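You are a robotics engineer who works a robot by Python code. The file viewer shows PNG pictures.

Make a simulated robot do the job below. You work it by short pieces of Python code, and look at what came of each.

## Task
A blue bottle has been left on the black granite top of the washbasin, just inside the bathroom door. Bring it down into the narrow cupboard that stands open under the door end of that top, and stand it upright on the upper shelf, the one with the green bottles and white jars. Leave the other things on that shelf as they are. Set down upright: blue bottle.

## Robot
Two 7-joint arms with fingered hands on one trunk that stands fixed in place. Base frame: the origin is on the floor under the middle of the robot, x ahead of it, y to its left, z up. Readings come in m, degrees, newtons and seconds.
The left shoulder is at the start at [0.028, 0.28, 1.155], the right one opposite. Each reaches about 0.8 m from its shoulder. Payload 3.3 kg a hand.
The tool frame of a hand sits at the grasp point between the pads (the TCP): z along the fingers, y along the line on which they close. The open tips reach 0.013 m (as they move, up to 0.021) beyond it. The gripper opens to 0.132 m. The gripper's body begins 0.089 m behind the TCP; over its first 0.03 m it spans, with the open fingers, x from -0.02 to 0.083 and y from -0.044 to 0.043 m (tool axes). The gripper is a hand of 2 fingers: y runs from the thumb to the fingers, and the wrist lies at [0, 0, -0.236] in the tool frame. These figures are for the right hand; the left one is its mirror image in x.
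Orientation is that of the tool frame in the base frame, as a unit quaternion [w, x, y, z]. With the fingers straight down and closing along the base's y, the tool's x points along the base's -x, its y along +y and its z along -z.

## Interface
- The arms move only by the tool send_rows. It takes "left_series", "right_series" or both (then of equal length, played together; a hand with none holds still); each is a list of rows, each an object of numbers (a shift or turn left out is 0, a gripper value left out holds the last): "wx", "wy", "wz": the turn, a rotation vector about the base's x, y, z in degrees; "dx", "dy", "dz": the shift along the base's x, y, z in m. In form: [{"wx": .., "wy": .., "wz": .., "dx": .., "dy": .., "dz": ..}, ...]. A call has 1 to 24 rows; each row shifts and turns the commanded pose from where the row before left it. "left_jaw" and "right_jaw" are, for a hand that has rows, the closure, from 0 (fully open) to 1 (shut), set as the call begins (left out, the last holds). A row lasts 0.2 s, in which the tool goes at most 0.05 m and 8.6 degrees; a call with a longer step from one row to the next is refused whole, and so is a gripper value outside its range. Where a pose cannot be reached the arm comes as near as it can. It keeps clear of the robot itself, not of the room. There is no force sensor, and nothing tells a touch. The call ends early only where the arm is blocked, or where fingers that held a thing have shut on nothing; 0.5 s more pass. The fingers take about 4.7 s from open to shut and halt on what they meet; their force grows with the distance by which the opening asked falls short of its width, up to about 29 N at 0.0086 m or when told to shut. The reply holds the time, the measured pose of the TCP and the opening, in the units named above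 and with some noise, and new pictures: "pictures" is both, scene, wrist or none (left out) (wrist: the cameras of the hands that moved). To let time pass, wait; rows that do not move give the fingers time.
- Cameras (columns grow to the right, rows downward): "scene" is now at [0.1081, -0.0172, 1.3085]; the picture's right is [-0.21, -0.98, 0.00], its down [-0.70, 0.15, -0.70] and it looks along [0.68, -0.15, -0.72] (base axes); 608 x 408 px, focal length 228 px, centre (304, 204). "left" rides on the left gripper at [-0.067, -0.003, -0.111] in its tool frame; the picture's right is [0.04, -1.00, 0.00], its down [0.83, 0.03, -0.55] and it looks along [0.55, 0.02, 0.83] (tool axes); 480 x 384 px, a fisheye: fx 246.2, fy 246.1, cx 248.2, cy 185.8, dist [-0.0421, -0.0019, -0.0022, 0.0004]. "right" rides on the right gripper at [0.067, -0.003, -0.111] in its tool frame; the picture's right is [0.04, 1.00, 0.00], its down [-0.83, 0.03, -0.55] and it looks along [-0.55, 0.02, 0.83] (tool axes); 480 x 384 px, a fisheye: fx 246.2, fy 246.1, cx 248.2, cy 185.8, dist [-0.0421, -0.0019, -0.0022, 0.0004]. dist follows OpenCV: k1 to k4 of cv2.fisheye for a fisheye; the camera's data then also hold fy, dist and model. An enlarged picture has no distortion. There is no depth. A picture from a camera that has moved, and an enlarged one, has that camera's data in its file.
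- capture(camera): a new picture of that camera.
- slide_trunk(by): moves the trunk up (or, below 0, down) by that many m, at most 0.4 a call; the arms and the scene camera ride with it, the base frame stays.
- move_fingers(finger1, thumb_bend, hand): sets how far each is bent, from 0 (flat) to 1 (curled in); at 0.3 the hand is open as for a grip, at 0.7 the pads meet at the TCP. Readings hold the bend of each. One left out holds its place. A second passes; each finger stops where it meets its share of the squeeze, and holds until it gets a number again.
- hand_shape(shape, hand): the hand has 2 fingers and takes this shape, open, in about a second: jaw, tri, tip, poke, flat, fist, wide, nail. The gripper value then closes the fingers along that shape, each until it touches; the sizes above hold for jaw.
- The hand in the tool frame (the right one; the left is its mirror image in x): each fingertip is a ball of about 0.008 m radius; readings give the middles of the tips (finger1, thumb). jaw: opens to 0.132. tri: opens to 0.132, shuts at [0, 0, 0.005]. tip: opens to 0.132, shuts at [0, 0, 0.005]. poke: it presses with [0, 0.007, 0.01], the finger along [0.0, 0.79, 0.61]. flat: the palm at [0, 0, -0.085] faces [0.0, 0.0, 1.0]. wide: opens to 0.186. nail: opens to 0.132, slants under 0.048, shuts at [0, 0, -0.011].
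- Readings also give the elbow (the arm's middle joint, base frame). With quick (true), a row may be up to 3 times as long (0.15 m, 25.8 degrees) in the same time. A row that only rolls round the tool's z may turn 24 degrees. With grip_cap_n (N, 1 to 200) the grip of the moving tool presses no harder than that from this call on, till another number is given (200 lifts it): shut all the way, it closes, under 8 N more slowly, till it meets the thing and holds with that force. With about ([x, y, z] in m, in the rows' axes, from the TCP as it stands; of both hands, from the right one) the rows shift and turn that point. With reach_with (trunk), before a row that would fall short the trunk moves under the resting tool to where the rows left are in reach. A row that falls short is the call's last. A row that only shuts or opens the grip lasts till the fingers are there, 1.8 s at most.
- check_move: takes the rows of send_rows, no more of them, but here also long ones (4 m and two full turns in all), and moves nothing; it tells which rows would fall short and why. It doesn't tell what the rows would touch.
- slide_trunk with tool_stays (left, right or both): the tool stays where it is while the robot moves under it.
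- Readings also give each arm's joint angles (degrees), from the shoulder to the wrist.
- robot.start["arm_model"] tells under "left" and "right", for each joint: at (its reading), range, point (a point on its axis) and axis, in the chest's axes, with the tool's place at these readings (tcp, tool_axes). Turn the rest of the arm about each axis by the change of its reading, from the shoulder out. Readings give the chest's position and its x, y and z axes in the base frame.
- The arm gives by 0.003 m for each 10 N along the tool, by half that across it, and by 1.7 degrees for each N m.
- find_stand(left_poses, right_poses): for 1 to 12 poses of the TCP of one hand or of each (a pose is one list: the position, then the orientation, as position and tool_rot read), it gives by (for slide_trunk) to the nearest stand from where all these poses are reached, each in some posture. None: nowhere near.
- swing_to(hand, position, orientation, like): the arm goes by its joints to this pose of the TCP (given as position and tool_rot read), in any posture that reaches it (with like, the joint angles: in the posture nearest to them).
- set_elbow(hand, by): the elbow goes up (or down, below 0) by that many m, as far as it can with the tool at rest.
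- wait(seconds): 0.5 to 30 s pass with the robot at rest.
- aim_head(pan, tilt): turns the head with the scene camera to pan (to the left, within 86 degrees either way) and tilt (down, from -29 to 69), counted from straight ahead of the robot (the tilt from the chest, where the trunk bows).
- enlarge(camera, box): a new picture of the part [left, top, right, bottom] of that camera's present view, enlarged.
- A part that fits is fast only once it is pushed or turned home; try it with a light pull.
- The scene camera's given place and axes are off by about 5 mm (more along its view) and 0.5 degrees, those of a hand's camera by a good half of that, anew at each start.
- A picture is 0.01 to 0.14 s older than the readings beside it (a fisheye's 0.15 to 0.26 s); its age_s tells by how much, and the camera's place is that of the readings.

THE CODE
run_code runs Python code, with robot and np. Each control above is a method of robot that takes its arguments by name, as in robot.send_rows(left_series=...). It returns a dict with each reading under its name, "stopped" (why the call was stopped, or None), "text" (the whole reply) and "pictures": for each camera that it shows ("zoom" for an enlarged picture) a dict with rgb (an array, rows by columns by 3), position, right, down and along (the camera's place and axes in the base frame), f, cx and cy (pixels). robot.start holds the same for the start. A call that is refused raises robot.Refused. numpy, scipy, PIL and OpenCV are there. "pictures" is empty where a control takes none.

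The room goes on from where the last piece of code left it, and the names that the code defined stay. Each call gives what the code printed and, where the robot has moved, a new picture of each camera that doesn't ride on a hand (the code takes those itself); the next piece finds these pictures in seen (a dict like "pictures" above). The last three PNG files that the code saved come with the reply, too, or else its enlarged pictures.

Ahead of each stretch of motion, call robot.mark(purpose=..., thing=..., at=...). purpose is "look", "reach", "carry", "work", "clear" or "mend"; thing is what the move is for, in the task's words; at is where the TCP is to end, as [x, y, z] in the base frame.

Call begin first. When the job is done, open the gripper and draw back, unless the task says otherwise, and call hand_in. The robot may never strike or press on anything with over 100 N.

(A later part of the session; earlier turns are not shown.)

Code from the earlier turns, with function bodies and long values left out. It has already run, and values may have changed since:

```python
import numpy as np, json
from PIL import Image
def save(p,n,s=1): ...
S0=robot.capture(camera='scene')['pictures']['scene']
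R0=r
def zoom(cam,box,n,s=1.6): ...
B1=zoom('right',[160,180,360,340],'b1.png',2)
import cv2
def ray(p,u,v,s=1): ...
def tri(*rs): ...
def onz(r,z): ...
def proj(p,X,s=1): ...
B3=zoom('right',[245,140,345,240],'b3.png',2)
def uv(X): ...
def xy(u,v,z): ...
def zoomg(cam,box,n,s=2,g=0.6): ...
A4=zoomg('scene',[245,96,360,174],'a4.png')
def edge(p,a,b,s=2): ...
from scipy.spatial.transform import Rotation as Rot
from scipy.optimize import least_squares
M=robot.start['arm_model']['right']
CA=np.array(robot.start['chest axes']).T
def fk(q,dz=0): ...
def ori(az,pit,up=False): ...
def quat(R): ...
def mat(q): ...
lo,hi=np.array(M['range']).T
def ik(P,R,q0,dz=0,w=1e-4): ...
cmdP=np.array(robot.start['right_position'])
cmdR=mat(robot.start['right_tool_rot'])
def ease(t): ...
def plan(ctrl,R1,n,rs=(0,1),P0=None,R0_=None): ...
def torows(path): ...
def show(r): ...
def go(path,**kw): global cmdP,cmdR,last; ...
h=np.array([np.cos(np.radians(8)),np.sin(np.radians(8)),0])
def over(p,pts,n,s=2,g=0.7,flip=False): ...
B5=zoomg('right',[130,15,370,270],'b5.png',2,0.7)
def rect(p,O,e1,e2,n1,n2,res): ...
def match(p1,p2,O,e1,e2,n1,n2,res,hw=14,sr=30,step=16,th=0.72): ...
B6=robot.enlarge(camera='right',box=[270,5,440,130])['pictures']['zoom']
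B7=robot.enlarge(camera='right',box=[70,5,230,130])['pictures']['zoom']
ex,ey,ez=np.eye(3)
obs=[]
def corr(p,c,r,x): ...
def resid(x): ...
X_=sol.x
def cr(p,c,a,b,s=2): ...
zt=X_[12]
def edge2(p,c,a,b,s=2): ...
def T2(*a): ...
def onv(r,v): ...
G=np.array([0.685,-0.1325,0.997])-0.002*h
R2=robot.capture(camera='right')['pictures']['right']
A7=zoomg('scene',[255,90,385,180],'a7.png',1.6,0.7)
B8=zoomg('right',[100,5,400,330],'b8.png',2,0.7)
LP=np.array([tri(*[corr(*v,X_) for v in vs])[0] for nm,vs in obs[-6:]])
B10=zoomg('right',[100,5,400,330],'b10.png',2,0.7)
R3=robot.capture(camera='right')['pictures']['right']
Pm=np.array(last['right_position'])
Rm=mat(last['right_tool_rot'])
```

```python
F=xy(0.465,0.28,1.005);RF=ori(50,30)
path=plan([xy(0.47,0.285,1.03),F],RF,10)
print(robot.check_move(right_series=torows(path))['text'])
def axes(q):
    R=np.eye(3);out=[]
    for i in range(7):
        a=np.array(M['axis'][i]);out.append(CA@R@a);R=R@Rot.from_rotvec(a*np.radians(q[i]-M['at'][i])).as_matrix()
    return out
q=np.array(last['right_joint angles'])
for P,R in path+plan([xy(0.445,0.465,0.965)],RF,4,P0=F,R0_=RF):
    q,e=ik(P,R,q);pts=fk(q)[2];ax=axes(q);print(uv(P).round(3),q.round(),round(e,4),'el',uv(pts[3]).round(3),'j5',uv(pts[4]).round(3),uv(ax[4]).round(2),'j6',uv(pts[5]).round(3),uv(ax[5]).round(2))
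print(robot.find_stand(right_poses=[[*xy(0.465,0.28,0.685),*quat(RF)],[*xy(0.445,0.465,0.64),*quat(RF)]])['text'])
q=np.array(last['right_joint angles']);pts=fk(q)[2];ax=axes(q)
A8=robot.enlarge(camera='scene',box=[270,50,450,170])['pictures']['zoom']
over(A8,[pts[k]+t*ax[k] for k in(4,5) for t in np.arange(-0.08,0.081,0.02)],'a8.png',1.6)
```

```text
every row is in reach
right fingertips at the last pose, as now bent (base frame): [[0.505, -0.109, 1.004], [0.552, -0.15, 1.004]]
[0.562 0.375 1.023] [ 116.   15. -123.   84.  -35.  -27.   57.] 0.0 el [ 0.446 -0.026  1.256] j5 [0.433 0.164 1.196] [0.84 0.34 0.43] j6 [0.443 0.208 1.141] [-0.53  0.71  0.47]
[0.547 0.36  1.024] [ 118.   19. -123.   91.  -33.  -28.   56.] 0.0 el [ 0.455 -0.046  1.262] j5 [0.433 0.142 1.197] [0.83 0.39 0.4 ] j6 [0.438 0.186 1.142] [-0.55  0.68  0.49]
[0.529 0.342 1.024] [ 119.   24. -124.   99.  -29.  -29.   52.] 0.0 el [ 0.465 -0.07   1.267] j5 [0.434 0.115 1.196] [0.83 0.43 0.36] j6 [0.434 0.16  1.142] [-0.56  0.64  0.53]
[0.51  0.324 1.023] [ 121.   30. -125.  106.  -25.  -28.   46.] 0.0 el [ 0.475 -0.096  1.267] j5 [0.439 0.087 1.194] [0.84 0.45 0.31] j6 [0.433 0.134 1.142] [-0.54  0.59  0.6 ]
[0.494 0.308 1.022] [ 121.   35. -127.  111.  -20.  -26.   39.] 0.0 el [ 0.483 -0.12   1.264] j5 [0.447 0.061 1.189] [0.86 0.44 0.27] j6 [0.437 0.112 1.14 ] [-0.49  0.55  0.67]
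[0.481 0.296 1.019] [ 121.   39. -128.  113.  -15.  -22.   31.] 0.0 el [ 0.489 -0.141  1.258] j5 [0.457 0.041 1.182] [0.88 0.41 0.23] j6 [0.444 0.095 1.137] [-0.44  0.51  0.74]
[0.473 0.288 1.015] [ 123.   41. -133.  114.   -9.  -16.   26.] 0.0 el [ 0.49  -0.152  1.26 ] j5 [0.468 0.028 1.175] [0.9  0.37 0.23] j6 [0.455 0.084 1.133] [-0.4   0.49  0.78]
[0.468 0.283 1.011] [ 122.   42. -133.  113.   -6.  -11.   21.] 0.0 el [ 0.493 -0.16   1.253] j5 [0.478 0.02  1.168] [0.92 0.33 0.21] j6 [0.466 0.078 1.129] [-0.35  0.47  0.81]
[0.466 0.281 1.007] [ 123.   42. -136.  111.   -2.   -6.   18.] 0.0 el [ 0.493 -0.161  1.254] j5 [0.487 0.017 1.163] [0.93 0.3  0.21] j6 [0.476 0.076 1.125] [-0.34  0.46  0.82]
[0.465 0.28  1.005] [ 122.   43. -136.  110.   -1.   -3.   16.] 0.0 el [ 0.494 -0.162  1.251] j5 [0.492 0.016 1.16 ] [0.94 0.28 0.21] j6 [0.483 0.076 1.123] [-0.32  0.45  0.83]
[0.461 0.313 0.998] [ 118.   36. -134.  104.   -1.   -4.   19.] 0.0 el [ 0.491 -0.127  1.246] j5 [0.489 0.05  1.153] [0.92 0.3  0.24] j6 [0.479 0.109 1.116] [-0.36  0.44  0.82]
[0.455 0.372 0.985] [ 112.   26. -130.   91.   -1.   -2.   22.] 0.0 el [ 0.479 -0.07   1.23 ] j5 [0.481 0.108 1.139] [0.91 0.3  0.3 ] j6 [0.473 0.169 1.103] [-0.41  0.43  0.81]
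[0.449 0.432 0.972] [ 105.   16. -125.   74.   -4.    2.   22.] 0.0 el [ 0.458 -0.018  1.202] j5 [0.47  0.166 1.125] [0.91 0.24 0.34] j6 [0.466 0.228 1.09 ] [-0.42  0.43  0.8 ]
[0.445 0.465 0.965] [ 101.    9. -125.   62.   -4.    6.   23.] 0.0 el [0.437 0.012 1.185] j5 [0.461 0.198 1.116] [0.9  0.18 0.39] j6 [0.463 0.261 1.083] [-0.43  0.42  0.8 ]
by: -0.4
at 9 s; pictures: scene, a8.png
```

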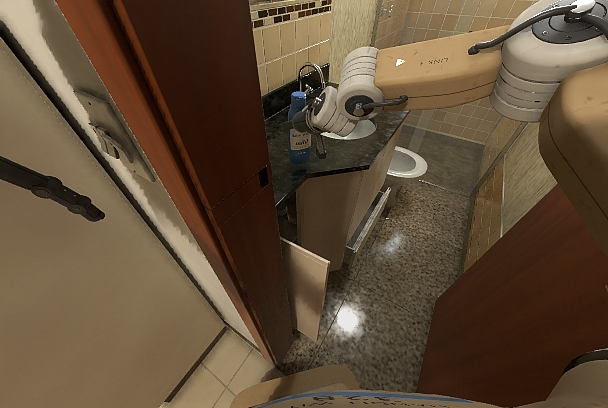

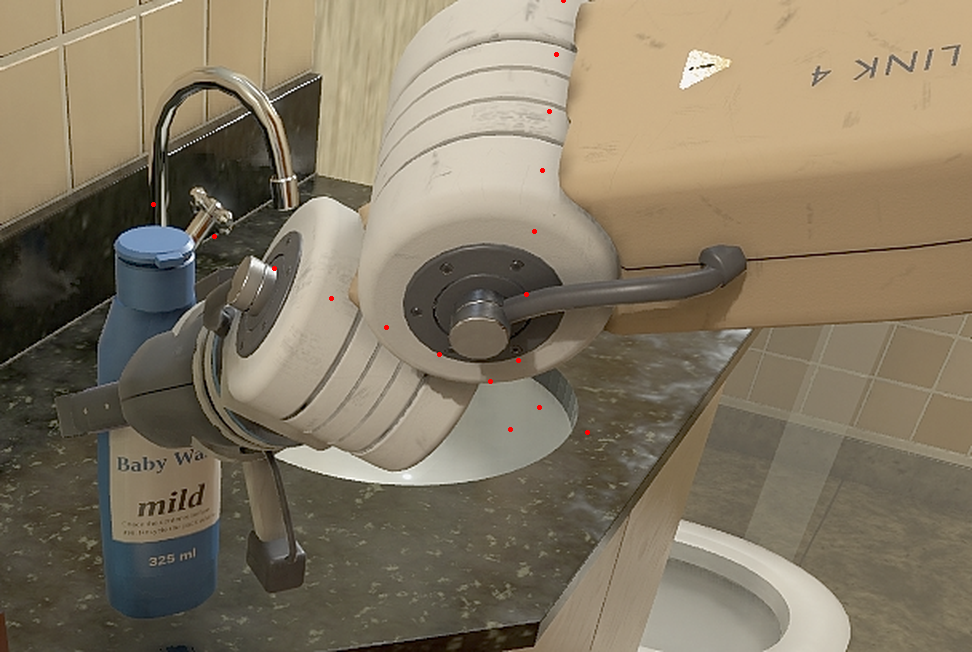

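```python
F=xy(0.472,0.29,1.01);RF=ori(38,30)
path=plan([xy(0.477,0.295,1.03),F],RF,9)
p2=plan([xy(0.445,0.34,0.99),xy(0.445,0.465,0.98)],ori(48,30),8,P0=F,R0_=RF)
print(robot.check_move(right_series=torows(path+p2))['text'])
q=np.array(last['right_joint angles'])
for j3 in (-135,-120,-105,-90):
    def f(q):
        p,T,_=fk(q);return np.r_[(p-F),0.3*Rot.from_matrix(T@RF.T).as_rotvec(),0.01*(q[2]-j3)]
    qq=least_squares(f,q,bounds=(lo,hi)).x;pts=fk(qq)[2];print(qq.round(),uv(pts[3]),uv(axes(qq)[3]),uv(pts[4]))
print('wood door',[uv(onz(cr(S0,'s',a,b,1),0.01)) for a,b in [(437,298),(418,392)]],[uv(onz(cr(R0,'h',a,b),0.01)) for a,b in [(257,175),(398,8)]])
```

```text
every row is in reach
right fingertips at the last pose, as now bent (base frame): [[0.622, 0.036, 0.979], [0.668, -0.006, 0.979]]
[ 124.   38. -135.  114.   -7.  -19.   29.] [ 0.4862 -0.1421  1.2656] [-0.3947  0.3917  0.8312] [0.4612 0.0326 1.1714]
[ 115.   44. -120.  114.  -18.  -20.   24.] [ 0.4996 -0.1553  1.2299] [-0.267   0.2453  0.932 ] [0.4627 0.0319 1.1701]
[ 105.   47. -105.  114.  -26.  -21.   20.] [ 0.5069 -0.162   1.196 ] [-0.1448  0.1065  0.9838] [0.4644 0.0315 1.1688]
[ 94.  48. -90. 113. -35. -23.  16.] [ 0.5098 -0.164   1.1634] [-0.0267 -0.0268  0.9994] [0.4665 0.0313 1.1675]
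wood door [array([ 0.9298, -0.2988,  0.01  ]), array([ 0.444 , -0.3085,  0.01  ])] [array([ 0.9222, -0.2957,  0.01  ]), array([ 0.3139, -0.315 ,  0.01  ])]
at 9 s; pictures: scene
```

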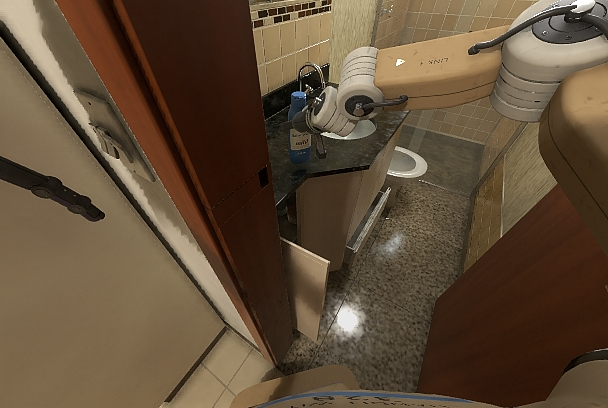

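```python
go(path)
R4=robot.capture(camera='right')['pictures']['right'];over(R4,[xy(u,0.346,zt) for u in np.arange(0.32,0.56,0.02)],'r4.png')
B11=zoomg('right',[90,0,400,200],'b11.png',2,0.55)
A9=zoomg('scene',[220,80,460,300],'a9.png',1.6,0.8)
```

```text
{'stopped': None, 't': 11.5, 'right_position': [0.5367, -0.1306, 1.0115], 'right_tool_rot': [0.473, -0.28, 0.819, 0.164], 'right_finger_gap': 0.0469, 'right_shape': 'jaw', 'right_bend': [0.57, 0.55], 'right_fingertips': [[-0.0003, 0.0283, 0.0053], [-0.0001, -0.0334, 0.0043]], 'right_joint angles': [117.6, 43.7, -123.0, 115.9, -16.0, -20.6, 25.3], 'right_elbow': [0.2377, -0.4611, 1.2385], "right joints allow a turn about the tool's z of": [150.0, -200.0], 'trunk travel left (down, up)': [-0.436, 0.325], 'chest position': [0.0125, -0.001, 1.1548]}
err [-0.0021 -0.0019  0.0015] [ 0.2246  0.0616 -0.1267]
at 12 s; pictures: scene, r4.png, b11.png, a9.png
```

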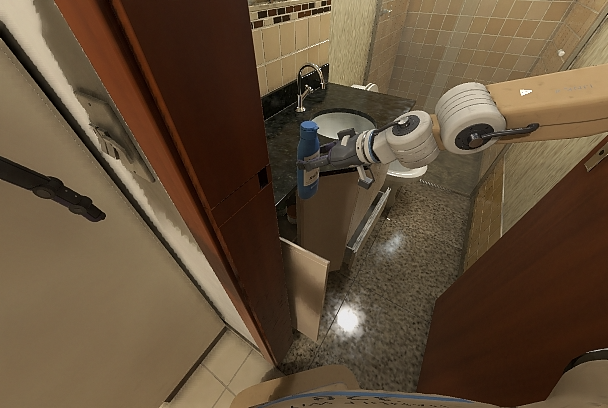

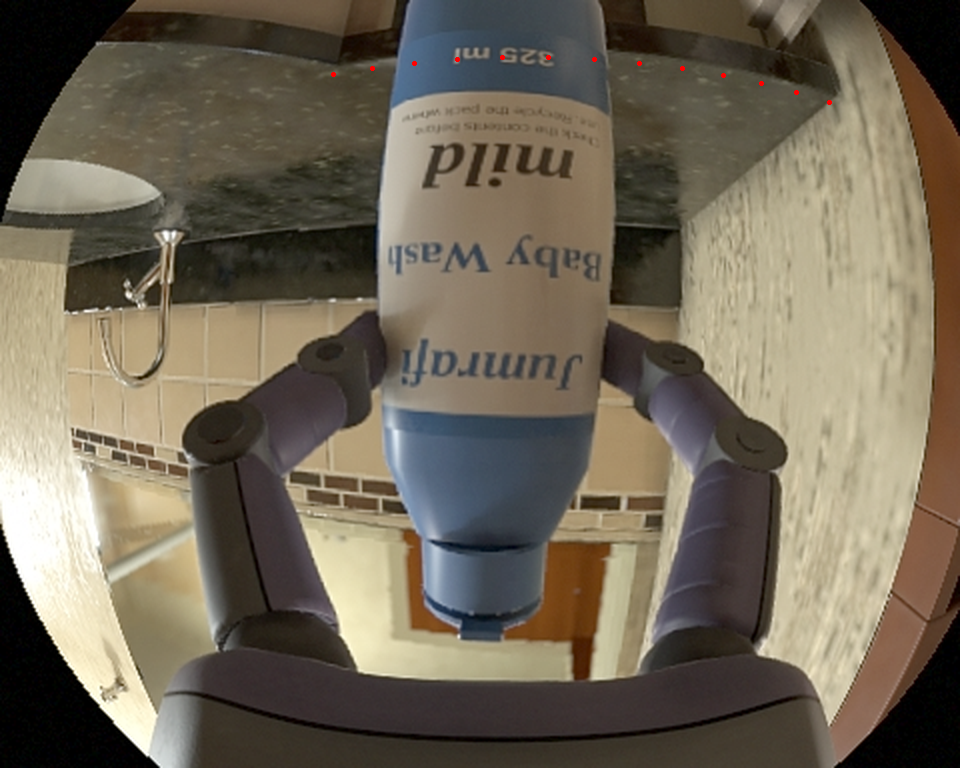

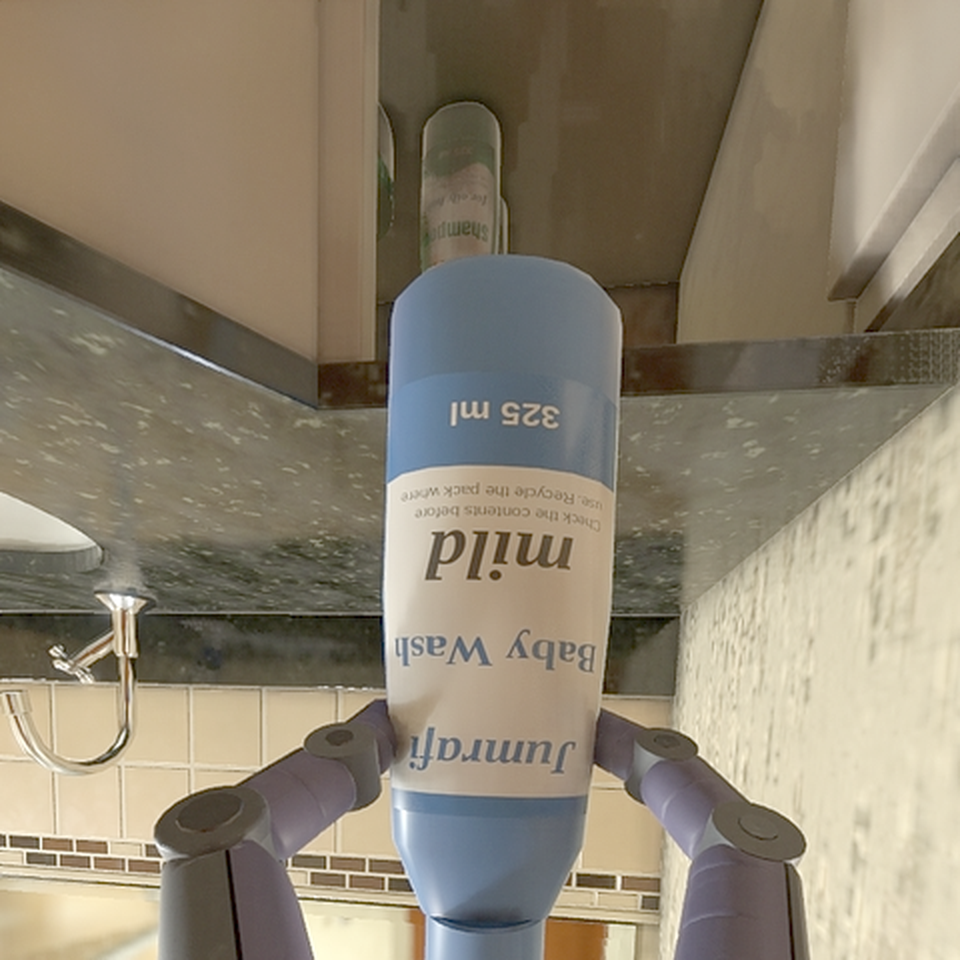

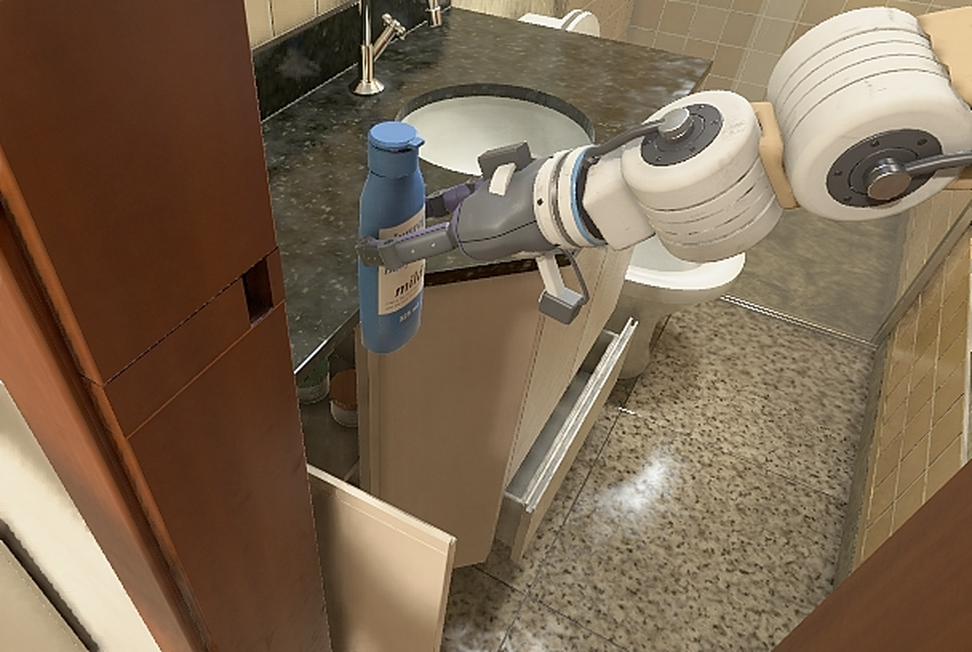

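```python
print('edge',uv(onz(cr(B11,'h',318,409),zt)),uv(onz(cr(B11,'h',800,390),zt)))
before=np.array(last['right_position'])
last=robot.slide_trunk(by=-0.33);show(last)
cmdP=cmdP+np.array(last['right_position'])-before;print(cmdP)
R5=robot.capture(camera='right')['pictures']['right'];over(R5,[],'r5.png',g=0.55)
B12=zoomg('right',[90,0,400,300],'b12.png',2,0.5)
```

```text
edge [0.5542 0.3411 0.8856] [0.3671 0.3424 0.8856]
{'stopped': None, 't': 16.1, 'right_position': [0.5356, -0.1289, 0.6814], 'right_tool_rot': [0.474, -0.282, 0.818, 0.163], 'right_finger_gap': 0.0469, 'right_shape': 'jaw', 'right_bend': [0.57, 0.55], 'right_fingertips': [[-0.0003, 0.0283, 0.0053], [-0.0001, -0.0334, 0.0043]], 'right_joint angles': [95.5, 50.4, -66.7, 128.3, -53.4, -30.4, 24.0], 'right_elbow': [0.2851, -0.486, 0.7898], 'trunk travel left (down, up)': [-0.106, 0.655], 'chest position': [0.0651, -0.0004, 0.8234]}
[ 0.5377 -0.127   0.6799]
at 16 s; pictures: scene, r5.png, b12.png
```

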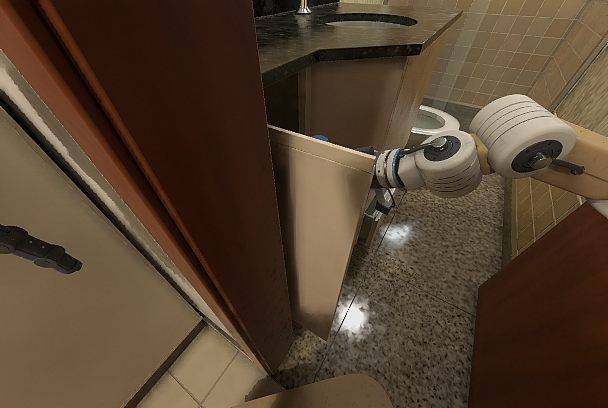

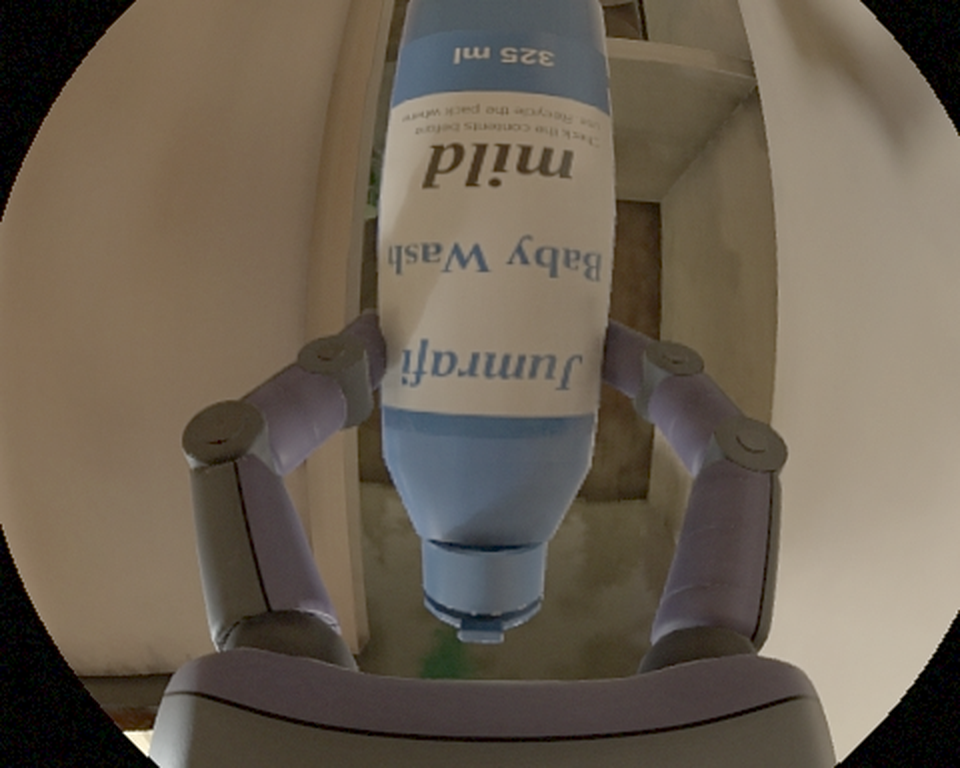

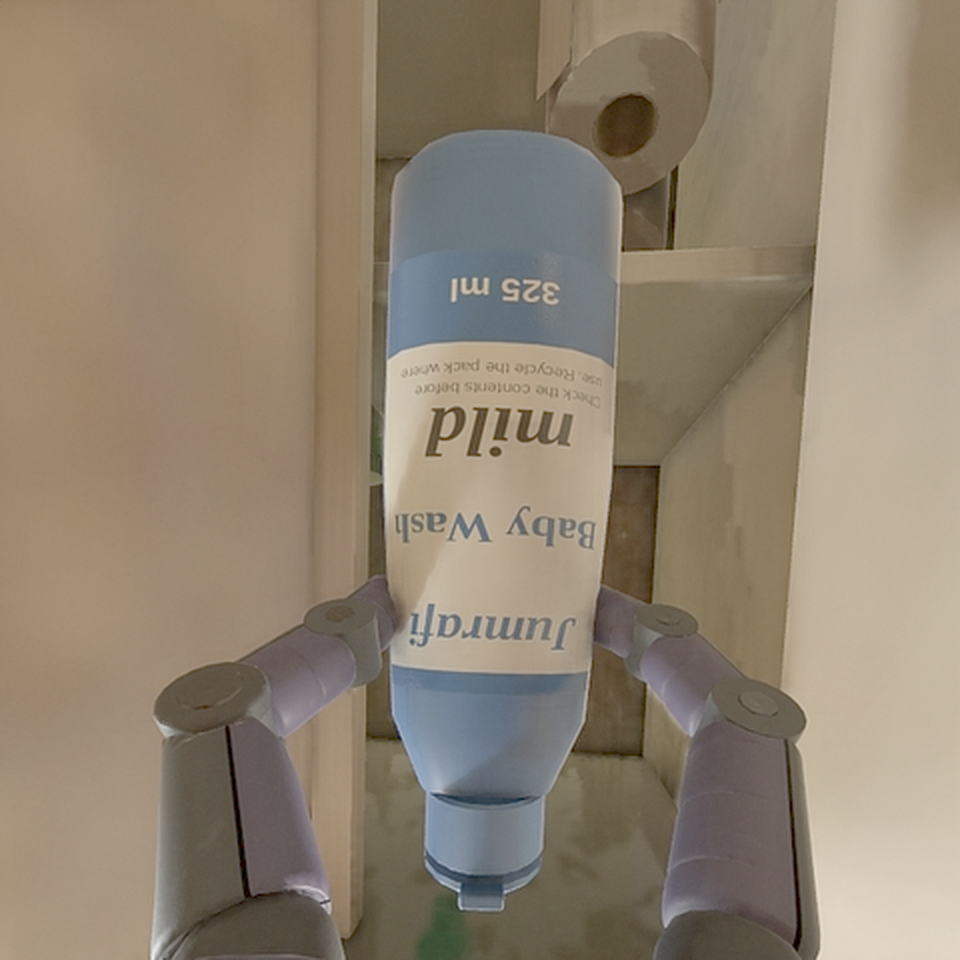

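```python
print(last['text'])
print('shelf back-left corner',T2(cr(B11,'h',679,282),cr(B12,'h',661,466)))
for z in (0.51,0.52,0.525,0.53,0.535,0.54):
    print(z,'front',[uv(onz(cr(B3,'h',a,b),z))[:2] for a,b in [(182,293),(492,52)]],[uv(onz(cr(B12,'h',a,b),z))[:2] for a,b in [(378,291),(625,282),(810,276)]],
      'back',uv(onz(cr(B11,'h',615,287),z))[:2],uv(onz(cr(B12,'h',618,466),z))[:2],'left',uv(onz(cr(B11,'h',763,5),z))[:2],uv(onz(cr(B12,'h',810,291),z))[:2],'green',uv(onz(cr(B11,'h',465,101),z))[:2])
for v in (0.36,0.37,0.38):
    print('right post',v,onv(cr(B12,'h',374,250),v),onv(cr(B12,'h',361,900),v),onv(cr(B3,'h',172,300),v),'door hinge edge',onv(cr(B12,'h',813,280),v),onv(cr(B12,'h',788,650),v))
B13=zoomg('right',[290,5,400,115],'b13.png',2,0.5)
L1=robot.capture(camera='left')['pictures']['left'];over(L1,[],'l1.png')
```

```text
t: 16.1
left_position: [0.3562, 0.2812, 0.7573]
left_tool_rot: [-0.017, -0.001, 1.0, 0.002]
left_finger_gap: 0.1321
left_shape: jaw
left_bend: [0.3, 0.3]
left_fingertips: [[0.0, 0.0736, 0.0052], [0.0005, -0.0743, 0.0044]]
left_joint angles: [169.7, 35.9, -118.0, 115.1, -83.9, 50.7, -111.3]
left_elbow: [0.2065, 0.431, 1.0399]
right_position: [0.5356, -0.1289, 0.6814]
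right_tool_rot: [0.474, -0.282, 0.818, 0.163]
right_finger_gap: 0.0469
right_shape: jaw
right_bend: [0.57, 0.55]
right_fingertips: [[-0.0003, 0.0283, 0.0053], [-0.0001, -0.0334, 0.0043]]
right_joint angles: [95.5, 50.4, -66.7, 128.3, -53.4, -30.4, 24.0]
right_elbow: [0.2851, -0.486, 0.7898]
trunk travel left (down, up): [-0.106, 0.655]
chest position: [0.0651, -0.0004, 0.8234]
chest axes: [[0.9556, 0.0001, -0.2945], [0.0, 1.0, 0.0002], [0.2945, -0.0002, 0.9556]]
head pan, tilt: [-12.3, 45.5]
shelf back-left corner (array([0.7267, 0.2665, 0.5167]), array([0.3254, 0.7023, 0.5167]), [0.0001, 0.0001])
0.51 front [array([0.5555, 0.4073]), array([0.3961, 0.4071])] [array([0.554 , 0.4111]), array([0.4189, 0.4111]), array([0.3266, 0.4117])] back [0.3939 0.7103] [0.3709 0.7249] left [0.324  0.5164] [0.3203 0.423 ] green [0.5384 0.5468]
0.52 front [array([0.5522, 0.4026]), array([0.3947, 0.4023])] [array([0.5482, 0.3964]), array([0.421 , 0.3965]), array([0.3341, 0.397 ])] back [0.3951 0.6994] [0.3758 0.6919] left [0.3267 0.5092] [0.3281 0.4076] green [0.5368 0.539 ]
0.525 front [array([0.5505, 0.4002]), array([0.3941, 0.3999])] [array([0.5454, 0.389 ]), array([0.4221, 0.3891]), array([0.3378, 0.3897])] back [0.3958 0.6939] [0.3782 0.6755] left [0.328  0.5057] [0.3321 0.3999] green [0.536  0.5352]
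0.53 front [array([0.5489, 0.3978]), array([0.3934, 0.3975])] [array([0.5425, 0.3817]), array([0.4232, 0.3818]), array([0.3416, 0.3823])] back [0.3964 0.6884] [0.3807 0.659 ] left [0.3293 0.5021] [0.336  0.3922] green [0.5352 0.5313]
0.535 front [array([0.5472, 0.3954]), array([0.3928, 0.3951])] [array([0.5396, 0.3743]), array([0.4242, 0.3744]), array([0.3453, 0.3749])] back [0.397  0.6829] [0.3832 0.6425] left [0.3306 0.4986] [0.3399 0.3845] green [0.5344 0.5274]
0.54 front [array([0.5455, 0.393 ]), array([0.3921, 0.3928])] [array([0.5368, 0.367 ]), array([0.4253, 0.3671]), array([0.3491, 0.3676])] back [0.3977 0.6774] [0.3856 0.6261] left [0.332 0.495] [0.3439 0.3769] green [0.5336 0.5236]
right post 0.36 [0.5362 0.36   0.5273] [0.5378 0.36   0.8289] [0.5274 0.36   0.6087] door hinge edge [0.3516 0.36   0.5467] [0.3502 0.36   0.6976]
right post 0.37 [0.5402 0.37   0.5196] [0.5419 0.37   0.8361] [0.5345 0.37   0.5877] door hinge edge [0.3465 0.37   0.54  ] [0.345  0.37   0.6983]
right post 0.38 [0.5442 0.38   0.512 ] [0.546  0.38   0.8434] [0.5416 0.38   0.5668] door hinge edge [0.3413 0.38   0.5333] [0.3398 0.38   0.6991]
at 16 s; pictures: b13.png, l1.png
```

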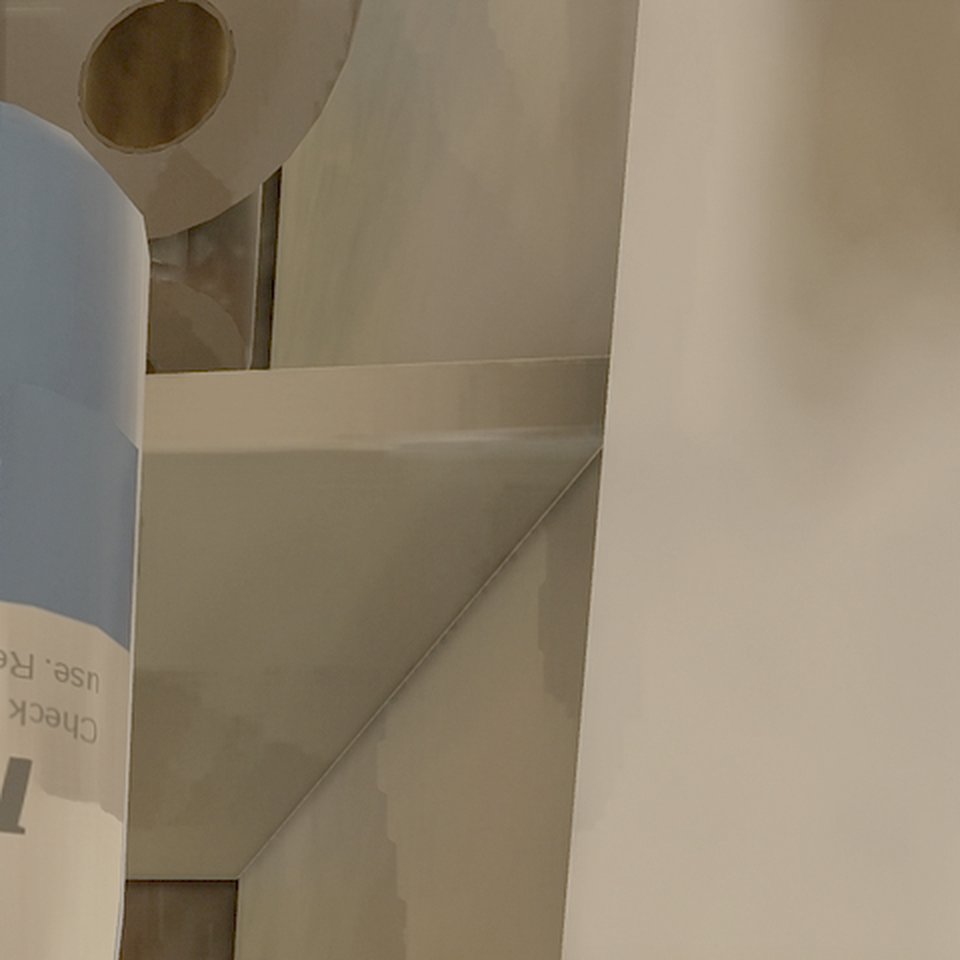

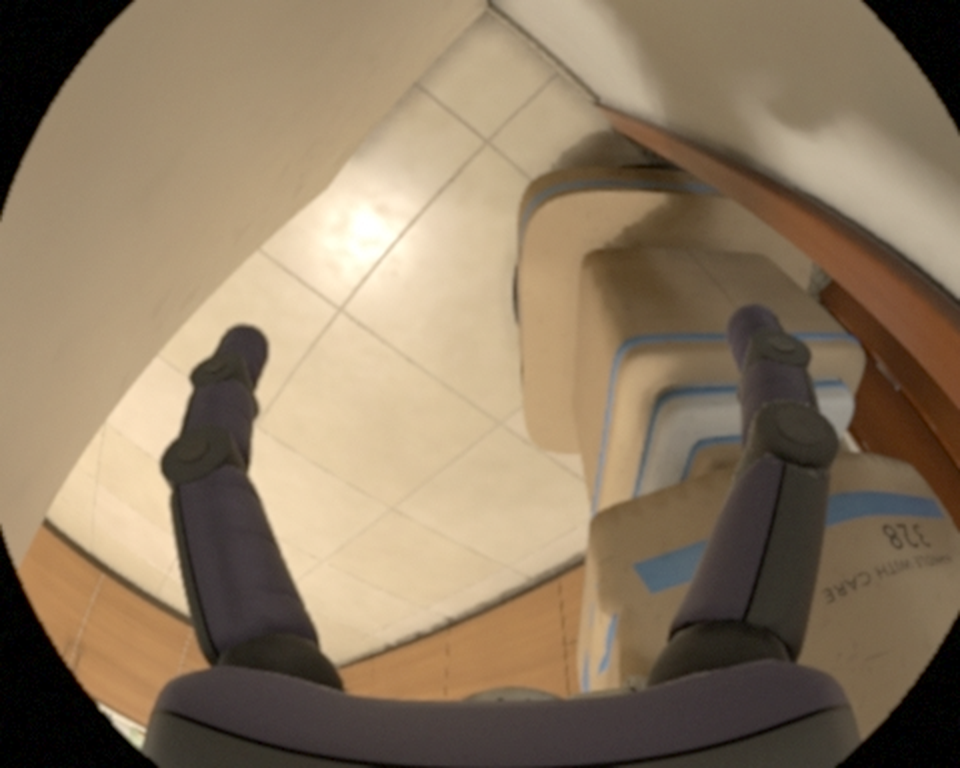

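```python
obs2=list(obs)
for p1,p2 in [(B8,B1),(B10,B1),(B11,B1),(B8,B10),(B8,B5),(B10,B6),(B10,B7),(B11,B6),(B11,B10)]:
    ms=match(p1,p2,np.array([0.55,-0.42,0.884]),ex,ey,240,380,0.0015,sr=12)
    if ms:
        Z=[tri(cr(p1,'h',*o[0],1),cr(p2,'h',*o[1],1))[0][2] for o in ms];print('   z',np.median(Z).round(4),np.std(Z).round(4))
print('base ray',[onz(cr(B8,'h',482,42),z) for z in (0.88,0.8856)])
CH=np.array(last['chest position']);CA=np.array(last['chest axes']).T
q=np.array(last['right_joint angles']);print(fk(q)[0])
PL=xy(0.442,0.47,0.643);RP=ori(47,30)
path=plan([xy(0.444,0.33,0.675),xy(0.442,0.46,0.672),PL],RP,9)
print(robot.check_move(right_series=torows(path))['text'])
for P,R in path:
    q,e=ik(P,R,q);pts=fk(q)[2];ax=axes(q);print(uv(P).round(3),q.round(),round(e,4),'el',uv(pts[3]).round(3),'j5plug',uv(pts[4]-0.07*ax[4]).round(3),'j6',uv(pts[5]).round(3),uv(pts[5]+0.07*ax[5]).round(3))
```

```text
43 42
   z 0.8843 0.001
45 44
   z 0.8855 0.0011
14 13
   z 0.8831 0.0002
53 50
   z 0.8808 0.0011
48 42
   z 0.8846 0.0021
34 33
   z 0.8856 0.0006
11 10
   z 0.8833 0.0004
few 3
few 3
base ray [array([ 0.6732, -0.1339,  0.88  ]), array([ 0.6675, -0.1346,  0.8856])]
[ 0.533  -0.1303  0.6839]
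every row is in reach
right fingertips at the last pose, as now bent (base frame): [[0.625, 0.04, 0.642], [0.67, -0.003, 0.642]]
[0.466 0.298 0.679] [ 95.  48. -67. 126. -53. -31.  22.] 0.0 el [ 0.547 -0.132  0.785] j5plug [0.411 0.009 0.838] j6 [0.443 0.094 0.797] [0.42  0.129 0.853]
[0.46  0.314 0.678] [ 95.  45. -68. 123. -52. -31.  21.] 0.0 el [ 0.545 -0.116  0.783] j5plug [0.41  0.024 0.837] j6 [0.44  0.11  0.796] [0.418 0.145 0.852]
[0.453 0.34  0.676] [ 95.  40. -69. 118. -51. -31.  18.] 0.0 el [ 0.542 -0.092  0.78 ] j5plug [0.409 0.05  0.836] j6 [0.437 0.136 0.794] [0.418 0.171 0.851]
[0.448 0.373 0.673] [ 95.  34. -70. 110. -48. -30.  14.] 0.0 el [ 0.535 -0.063  0.777] j5plug [0.408 0.084 0.834] j6 [0.437 0.169 0.791] [0.422 0.204 0.85 ]
[0.445 0.409 0.668] [ 96.  28. -72. 101. -45. -28.   8.] 0.0 el [ 0.525 -0.035  0.775] j5plug [0.408 0.12  0.83 ] j6 [0.438 0.204 0.786] [0.429 0.239 0.846]
[0.443 0.438 0.662] [ 97.  24. -74.  92. -41. -25.   4.] 0.0 el [ 0.515 -0.012  0.777] j5plug [0.407 0.152 0.825] j6 [0.441 0.234 0.78 ] [0.437 0.269 0.84 ]
[0.442 0.458 0.654] [ 97.  20. -76.  86. -38. -22.   1.] 0.0 el [0.508 0.002 0.777] j5plug [0.407 0.173 0.818] j6 [0.445 0.253 0.773] [0.443 0.288 0.833]
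[0.442 0.467 0.647] [ 96.  19. -76.  83. -37. -20.  -2.] 0.0 el [0.503 0.009 0.774] j5plug [0.408 0.184 0.812] j6 [0.447 0.263 0.766] [0.448 0.298 0.826]
[0.442 0.47  0.643] [ 96.  18. -77.  81. -36. -19.  -3.] 0.0 el [0.502 0.011 0.772] j5plug [0.409 0.187 0.808] j6 [0.449 0.265 0.761] [0.451 0.301 0.822]
at 16 s; pictures: scene
```

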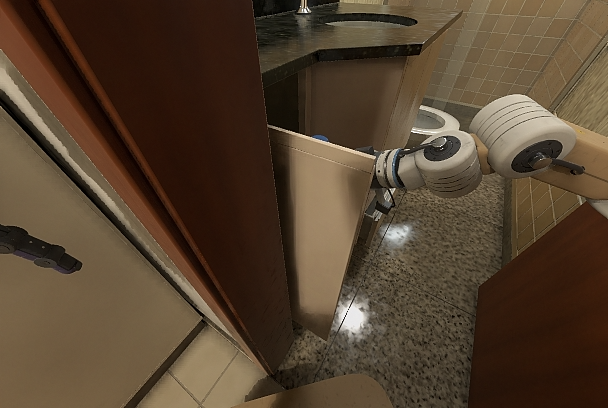

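```python
PL=xy(0.444,0.47,0.643);RP=ori(49,30)
robot.mark(purpose='carry',thing='blue bottle',at=xy(0.444,0.47,0.632).tolist())
go(plan([xy(0.447,0.33,0.675),xy(0.444,0.46,0.670),PL],RP,9))
B14=zoomg('right',[100,5,400,330],'b14.png',2,0.5)
R6=robot.capture(camera='right')['pictures']['right'];over(R6,[],'r6.png',g=0.5)
```

```text
{'stopped': None, 't': 18.4, 'right_position': [0.6451, 0.0167, 0.6442], 'right_tool_rot': [0.455, -0.359, 0.788, 0.208], 'right_finger_gap': 0.0469, 'right_shape': 'jaw', 'right_bend': [0.57, 0.55], 'right_fingertips': [[-0.0003, 0.0283, 0.0053], [-0.0001, -0.0334, 0.0043]], 'right_joint angles': [94.6, 19.3, -73.5, 81.1, -38.0, -17.2, -5.9], 'right_elbow': [0.3579, -0.3516, 0.7704], "right joints allow a turn about the tool's z of": [240.0, -210.0], 'trunk travel left (down, up)': [-0.106, 0.655], 'chest position': [0.0647, 0.0009, 0.8252]}
err [-0.0012 -0.0017  0.0012] [0.068  0.0258 0.0235]
at 18 s; pictures: scene, b14.png, r6.png
```

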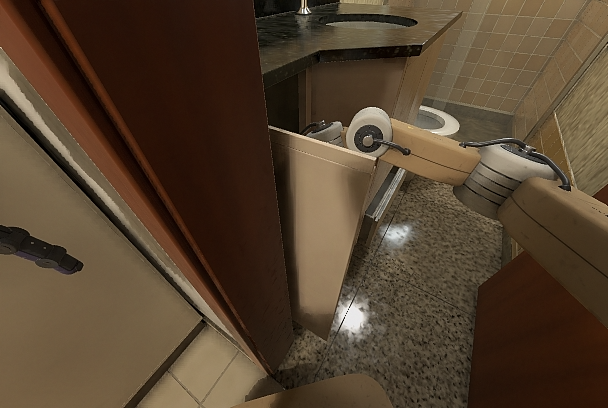

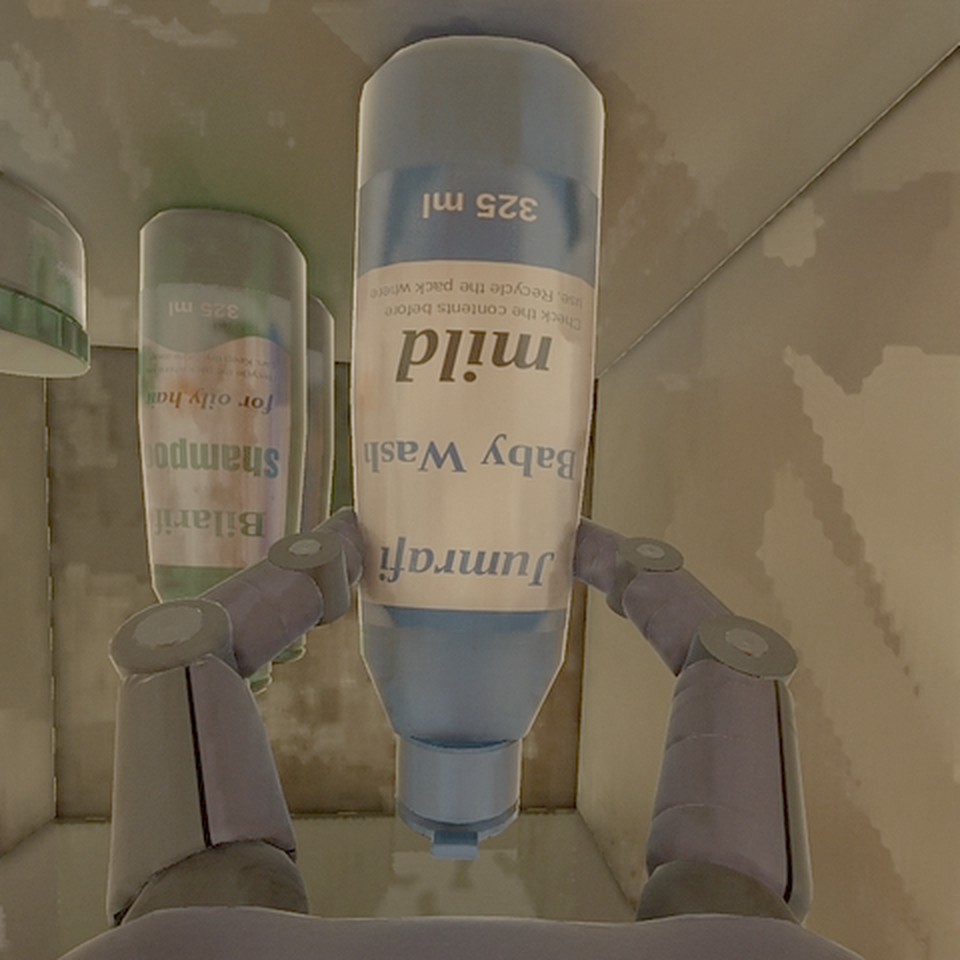

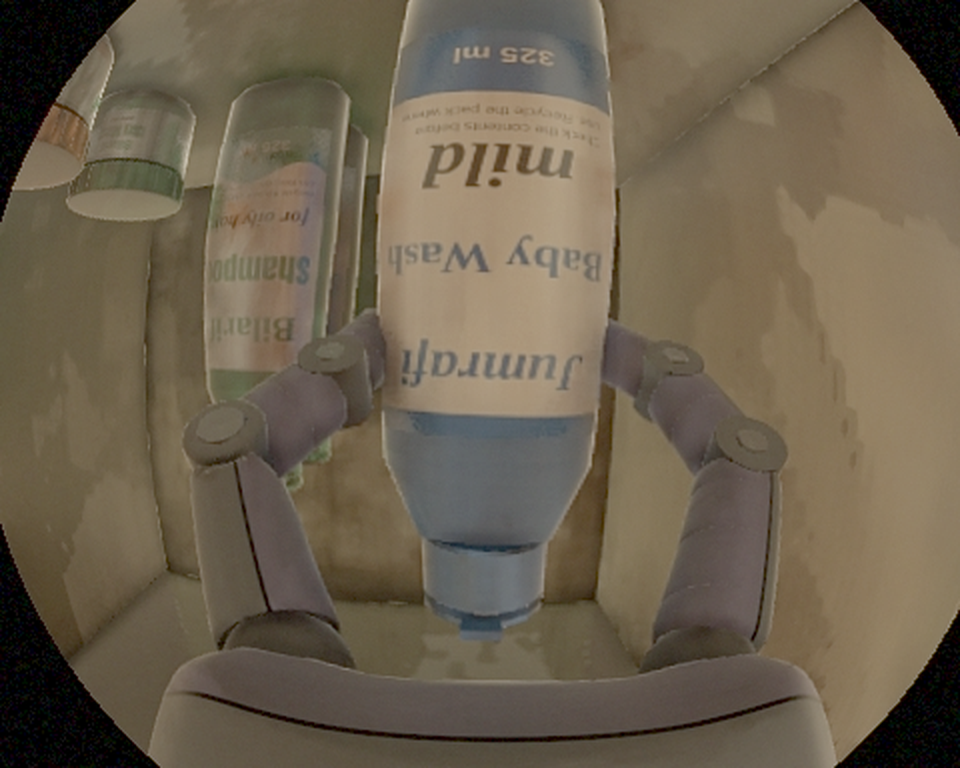

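```python
for z in (0.512,0.517,0.522):
    print(z,'green',uv(onz(cr(B14,'h',205,207),z))[:2],uv(onz(cr(B11,'h',465,101),z))[:2],'left',uv(onz(cr(B14,'h',955,47),z))[:2],uv(onz(cr(B14,'h',610,367),z))[:2],'back',uv(onz(cr(B14,'h',342,361),z))[:2],uv(onz(cr(B14,'h',110,346),z))[:2], 'base front',uv(onz(cr(B14,'h',482,37),z+0.012)))
print(uv(last['right_position']))
```

```text
0.512 green [0.5502 0.5524] [0.5381 0.5452] left [0.3202 0.4594] [0.3205 0.6948] back [0.5248 0.7203] [0.694  0.7214] base front [0.4447 0.4603 0.524 ]
0.517 green [0.5466 0.5444] [0.5373 0.5413] left [0.3252 0.4549] [0.3256 0.6814] back [0.5221 0.7059] [0.685  0.7069] base front [0.4451 0.4553 0.529 ]
0.522 green [0.543  0.5363] [0.5365 0.5375] left [0.3303 0.4503] [0.3306 0.668 ] back [0.5195 0.6915] [0.6759 0.6925] base front [0.4455 0.4502 0.534 ]
[0.4443 0.468  0.6442]
at 18 s; pictures: none, as the robot has not moved
```

```python
go([(cmdP+[0,0,d],cmdR) for d in (-0.006,-0.0105,-0.013)])
B15=zoomg('right',[100,5,400,330],'b15.png',2,0.5)
def shift(a,b,box):
    l,t,r_,bt=box;g=lambda p:cv2.cvtColor(p['rgb'].astype(np.uint8),cv2.COLOR_RGB2GRAY).astype(np.float32)[t:bt,l:r_]
    W=np.eye(2,3,dtype=np.float32);_,W=cv2.findTransformECC(g(a),g(b),W,cv2.MOTION_TRANSLATION);return W[:,2]
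for bx in [(205,92,275,118),(195,160,285,198),(185,270,280,298)]: print(shift(B14,B15,bx),shift(B8,B10,bx),shift(B8,B14,bx))
```

```text
{'stopped': None, 't': 19.3, 'right_position': [0.6458, 0.0164, 0.6353], 'right_tool_rot': [0.457, -0.359, 0.786, 0.208], 'right_finger_gap': 0.047, 'right_shape': 'jaw', 'right_bend': [0.57, 0.55], 'right_fingertips': [[-0.0003, 0.0283, 0.0053], [-0.0001, -0.0334, 0.0043]], 'right_joint angles': [93.2, 19.3, -73.9, 80.8, -36.1, -17.3, -7.4], 'right_elbow': [0.3577, -0.349, 0.7619], "right joints allow a turn about the tool's z of": [240.0, -210.0], 'trunk travel left (down, up)': [-0.106, 0.655], 'chest position': [0.063, 0.0002, 0.8261]}
err [-0.0005 -0.002   0.0053] [ 0.198  -0.2593  0.0583]
[-0.4889  1.5073] [ 0.1774 -1.0562] [ 0.2466 -1.5023]
[-0.3123  0.807 ] [ 0.2224 -0.7096] [ 0.2948 -0.8548]
[-0.0516  0.5609] [ 0.3929 -0.4378] [ 0.02   -0.5538]
at 19 s; pictures: scene, b15.png
```

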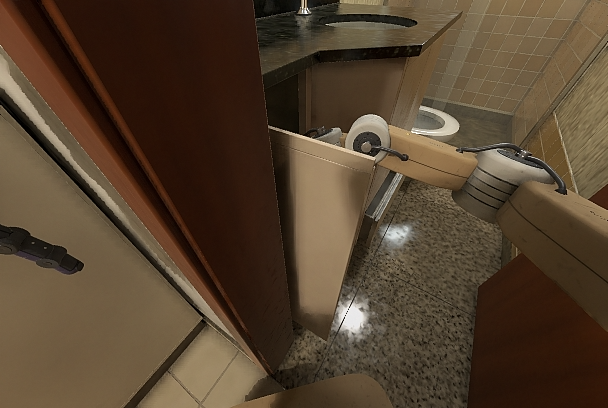

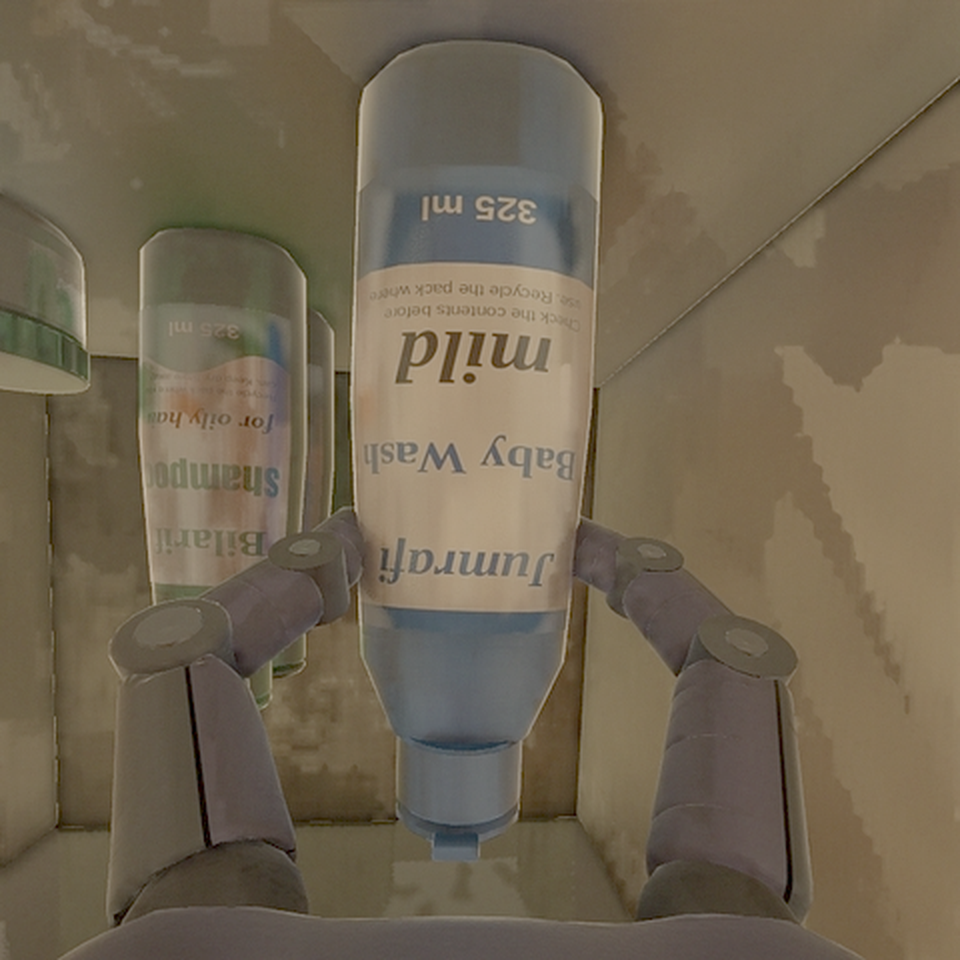

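```python
OUT=xy(0.462,0.295,0.665)
robot.mark(purpose='clear',thing='blue bottle',at=OUT.tolist())
go([(cmdP,cmdR)],right_jaw=0.3)
B16=zoomg('right',[100,5,400,330],'b16.png',2,0.5)
```

```text
{'stopped': None, 't': 20.7, 'right_position': [0.6448, 0.0169, 0.6307], 'right_tool_rot': [0.455, -0.36, 0.787, 0.209], 'right_finger_gap': 0.0929, 'right_shape': 'jaw', 'right_bend': [0.42, 0.42], 'right_fingertips': [[-0.0001, 0.054, 0.0052], [0.001, -0.0543, 0.0049]], 'right_joint angles': [93.0, 19.3, -74.1, 80.7, -36.1, -17.3, -7.4], 'right_elbow': [0.3578, -0.3509, 0.7619], "right joints allow a turn about the tool's z of": [240.0, -210.0], 'trunk travel left (down, up)': [-0.106, 0.655], 'chest position': [0.0633, 0.0002, 0.8258]}
err [-0.0015 -0.0015  0.0007] [ 0.13   -0.009   0.2071]
at 21 s; pictures: scene, b16.png
```

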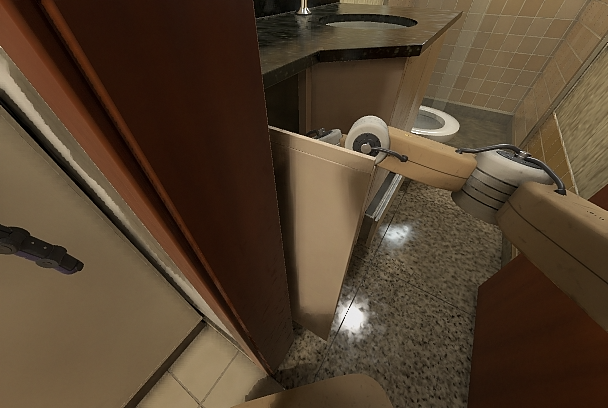

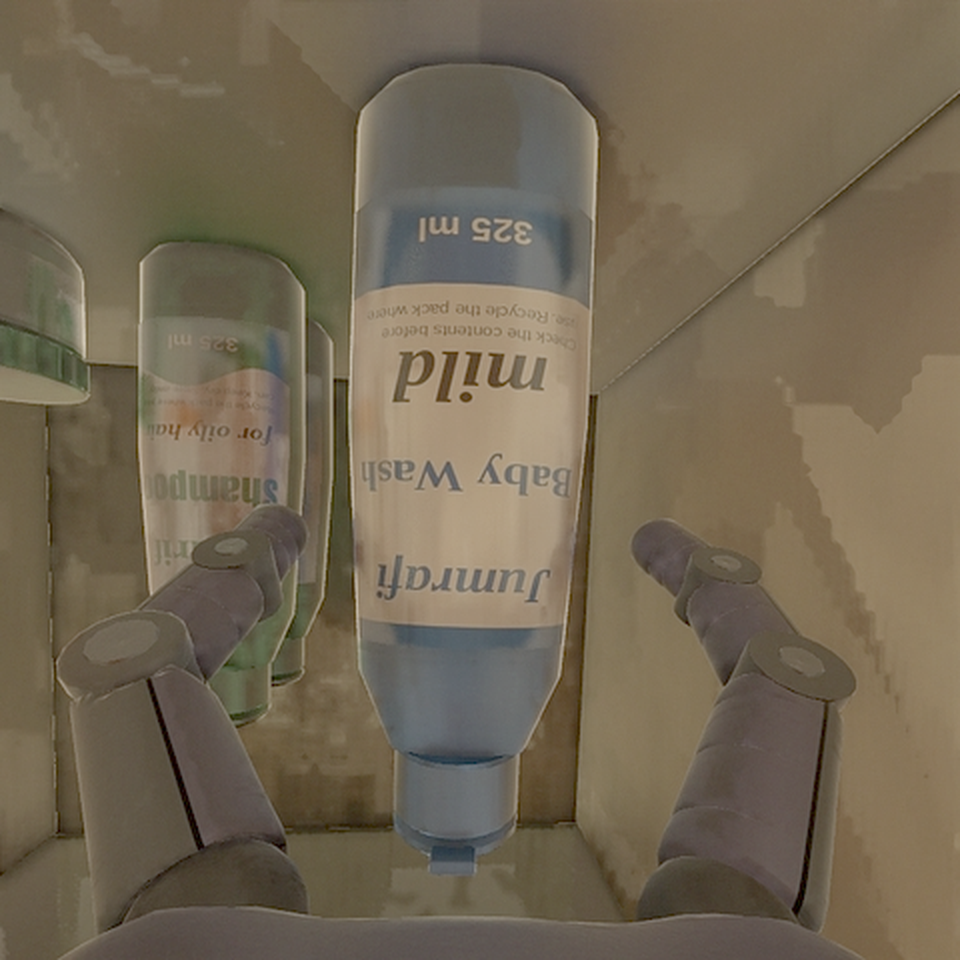

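```python
go(plan([xy(0.447,0.38,0.645),OUT],ori(44,30),7,rs=(0.3,1)))
R7=robot.capture(camera='right')['pictures']['right']
im=Image.fromarray((255*(R7['rgb']/255.)**0.55).astype(np.uint8)).resize((960,768),Image.LANCZOS).rotate(180);im.save('r7.png')
B17=zoomg('right',[140,20,370,250],'b17.png',2,0.5)
```

```text
{'stopped': None, 't': 22.6, 'right_position': [0.535, -0.1208, 0.6639], 'right_tool_rot': [0.464, -0.321, 0.803, 0.19], 'right_finger_gap': 0.093, 'right_shape': 'jaw', 'right_bend': [0.42, 0.42], 'right_fingertips': [[-0.0001, 0.054, 0.0052], [0.001, -0.0543, 0.0049]], 'right_joint angles': [91.9, 52.1, -68.1, 125.0, -45.3, -24.5, 12.9], 'right_elbow': [0.2758, -0.4952, 0.7796], "right joints allow a turn about the tool's z of": [160.0, -180.0], 'trunk travel left (down, up)': [-0.106, 0.655], 'chest position': [0.0642, 0.0002, 0.824]}
err [-0.0003 -0.0027 -0.0011] [ 0.4443  0.138  -0.1815]
at 23 s; pictures: scene, r7.png, b17.png
```

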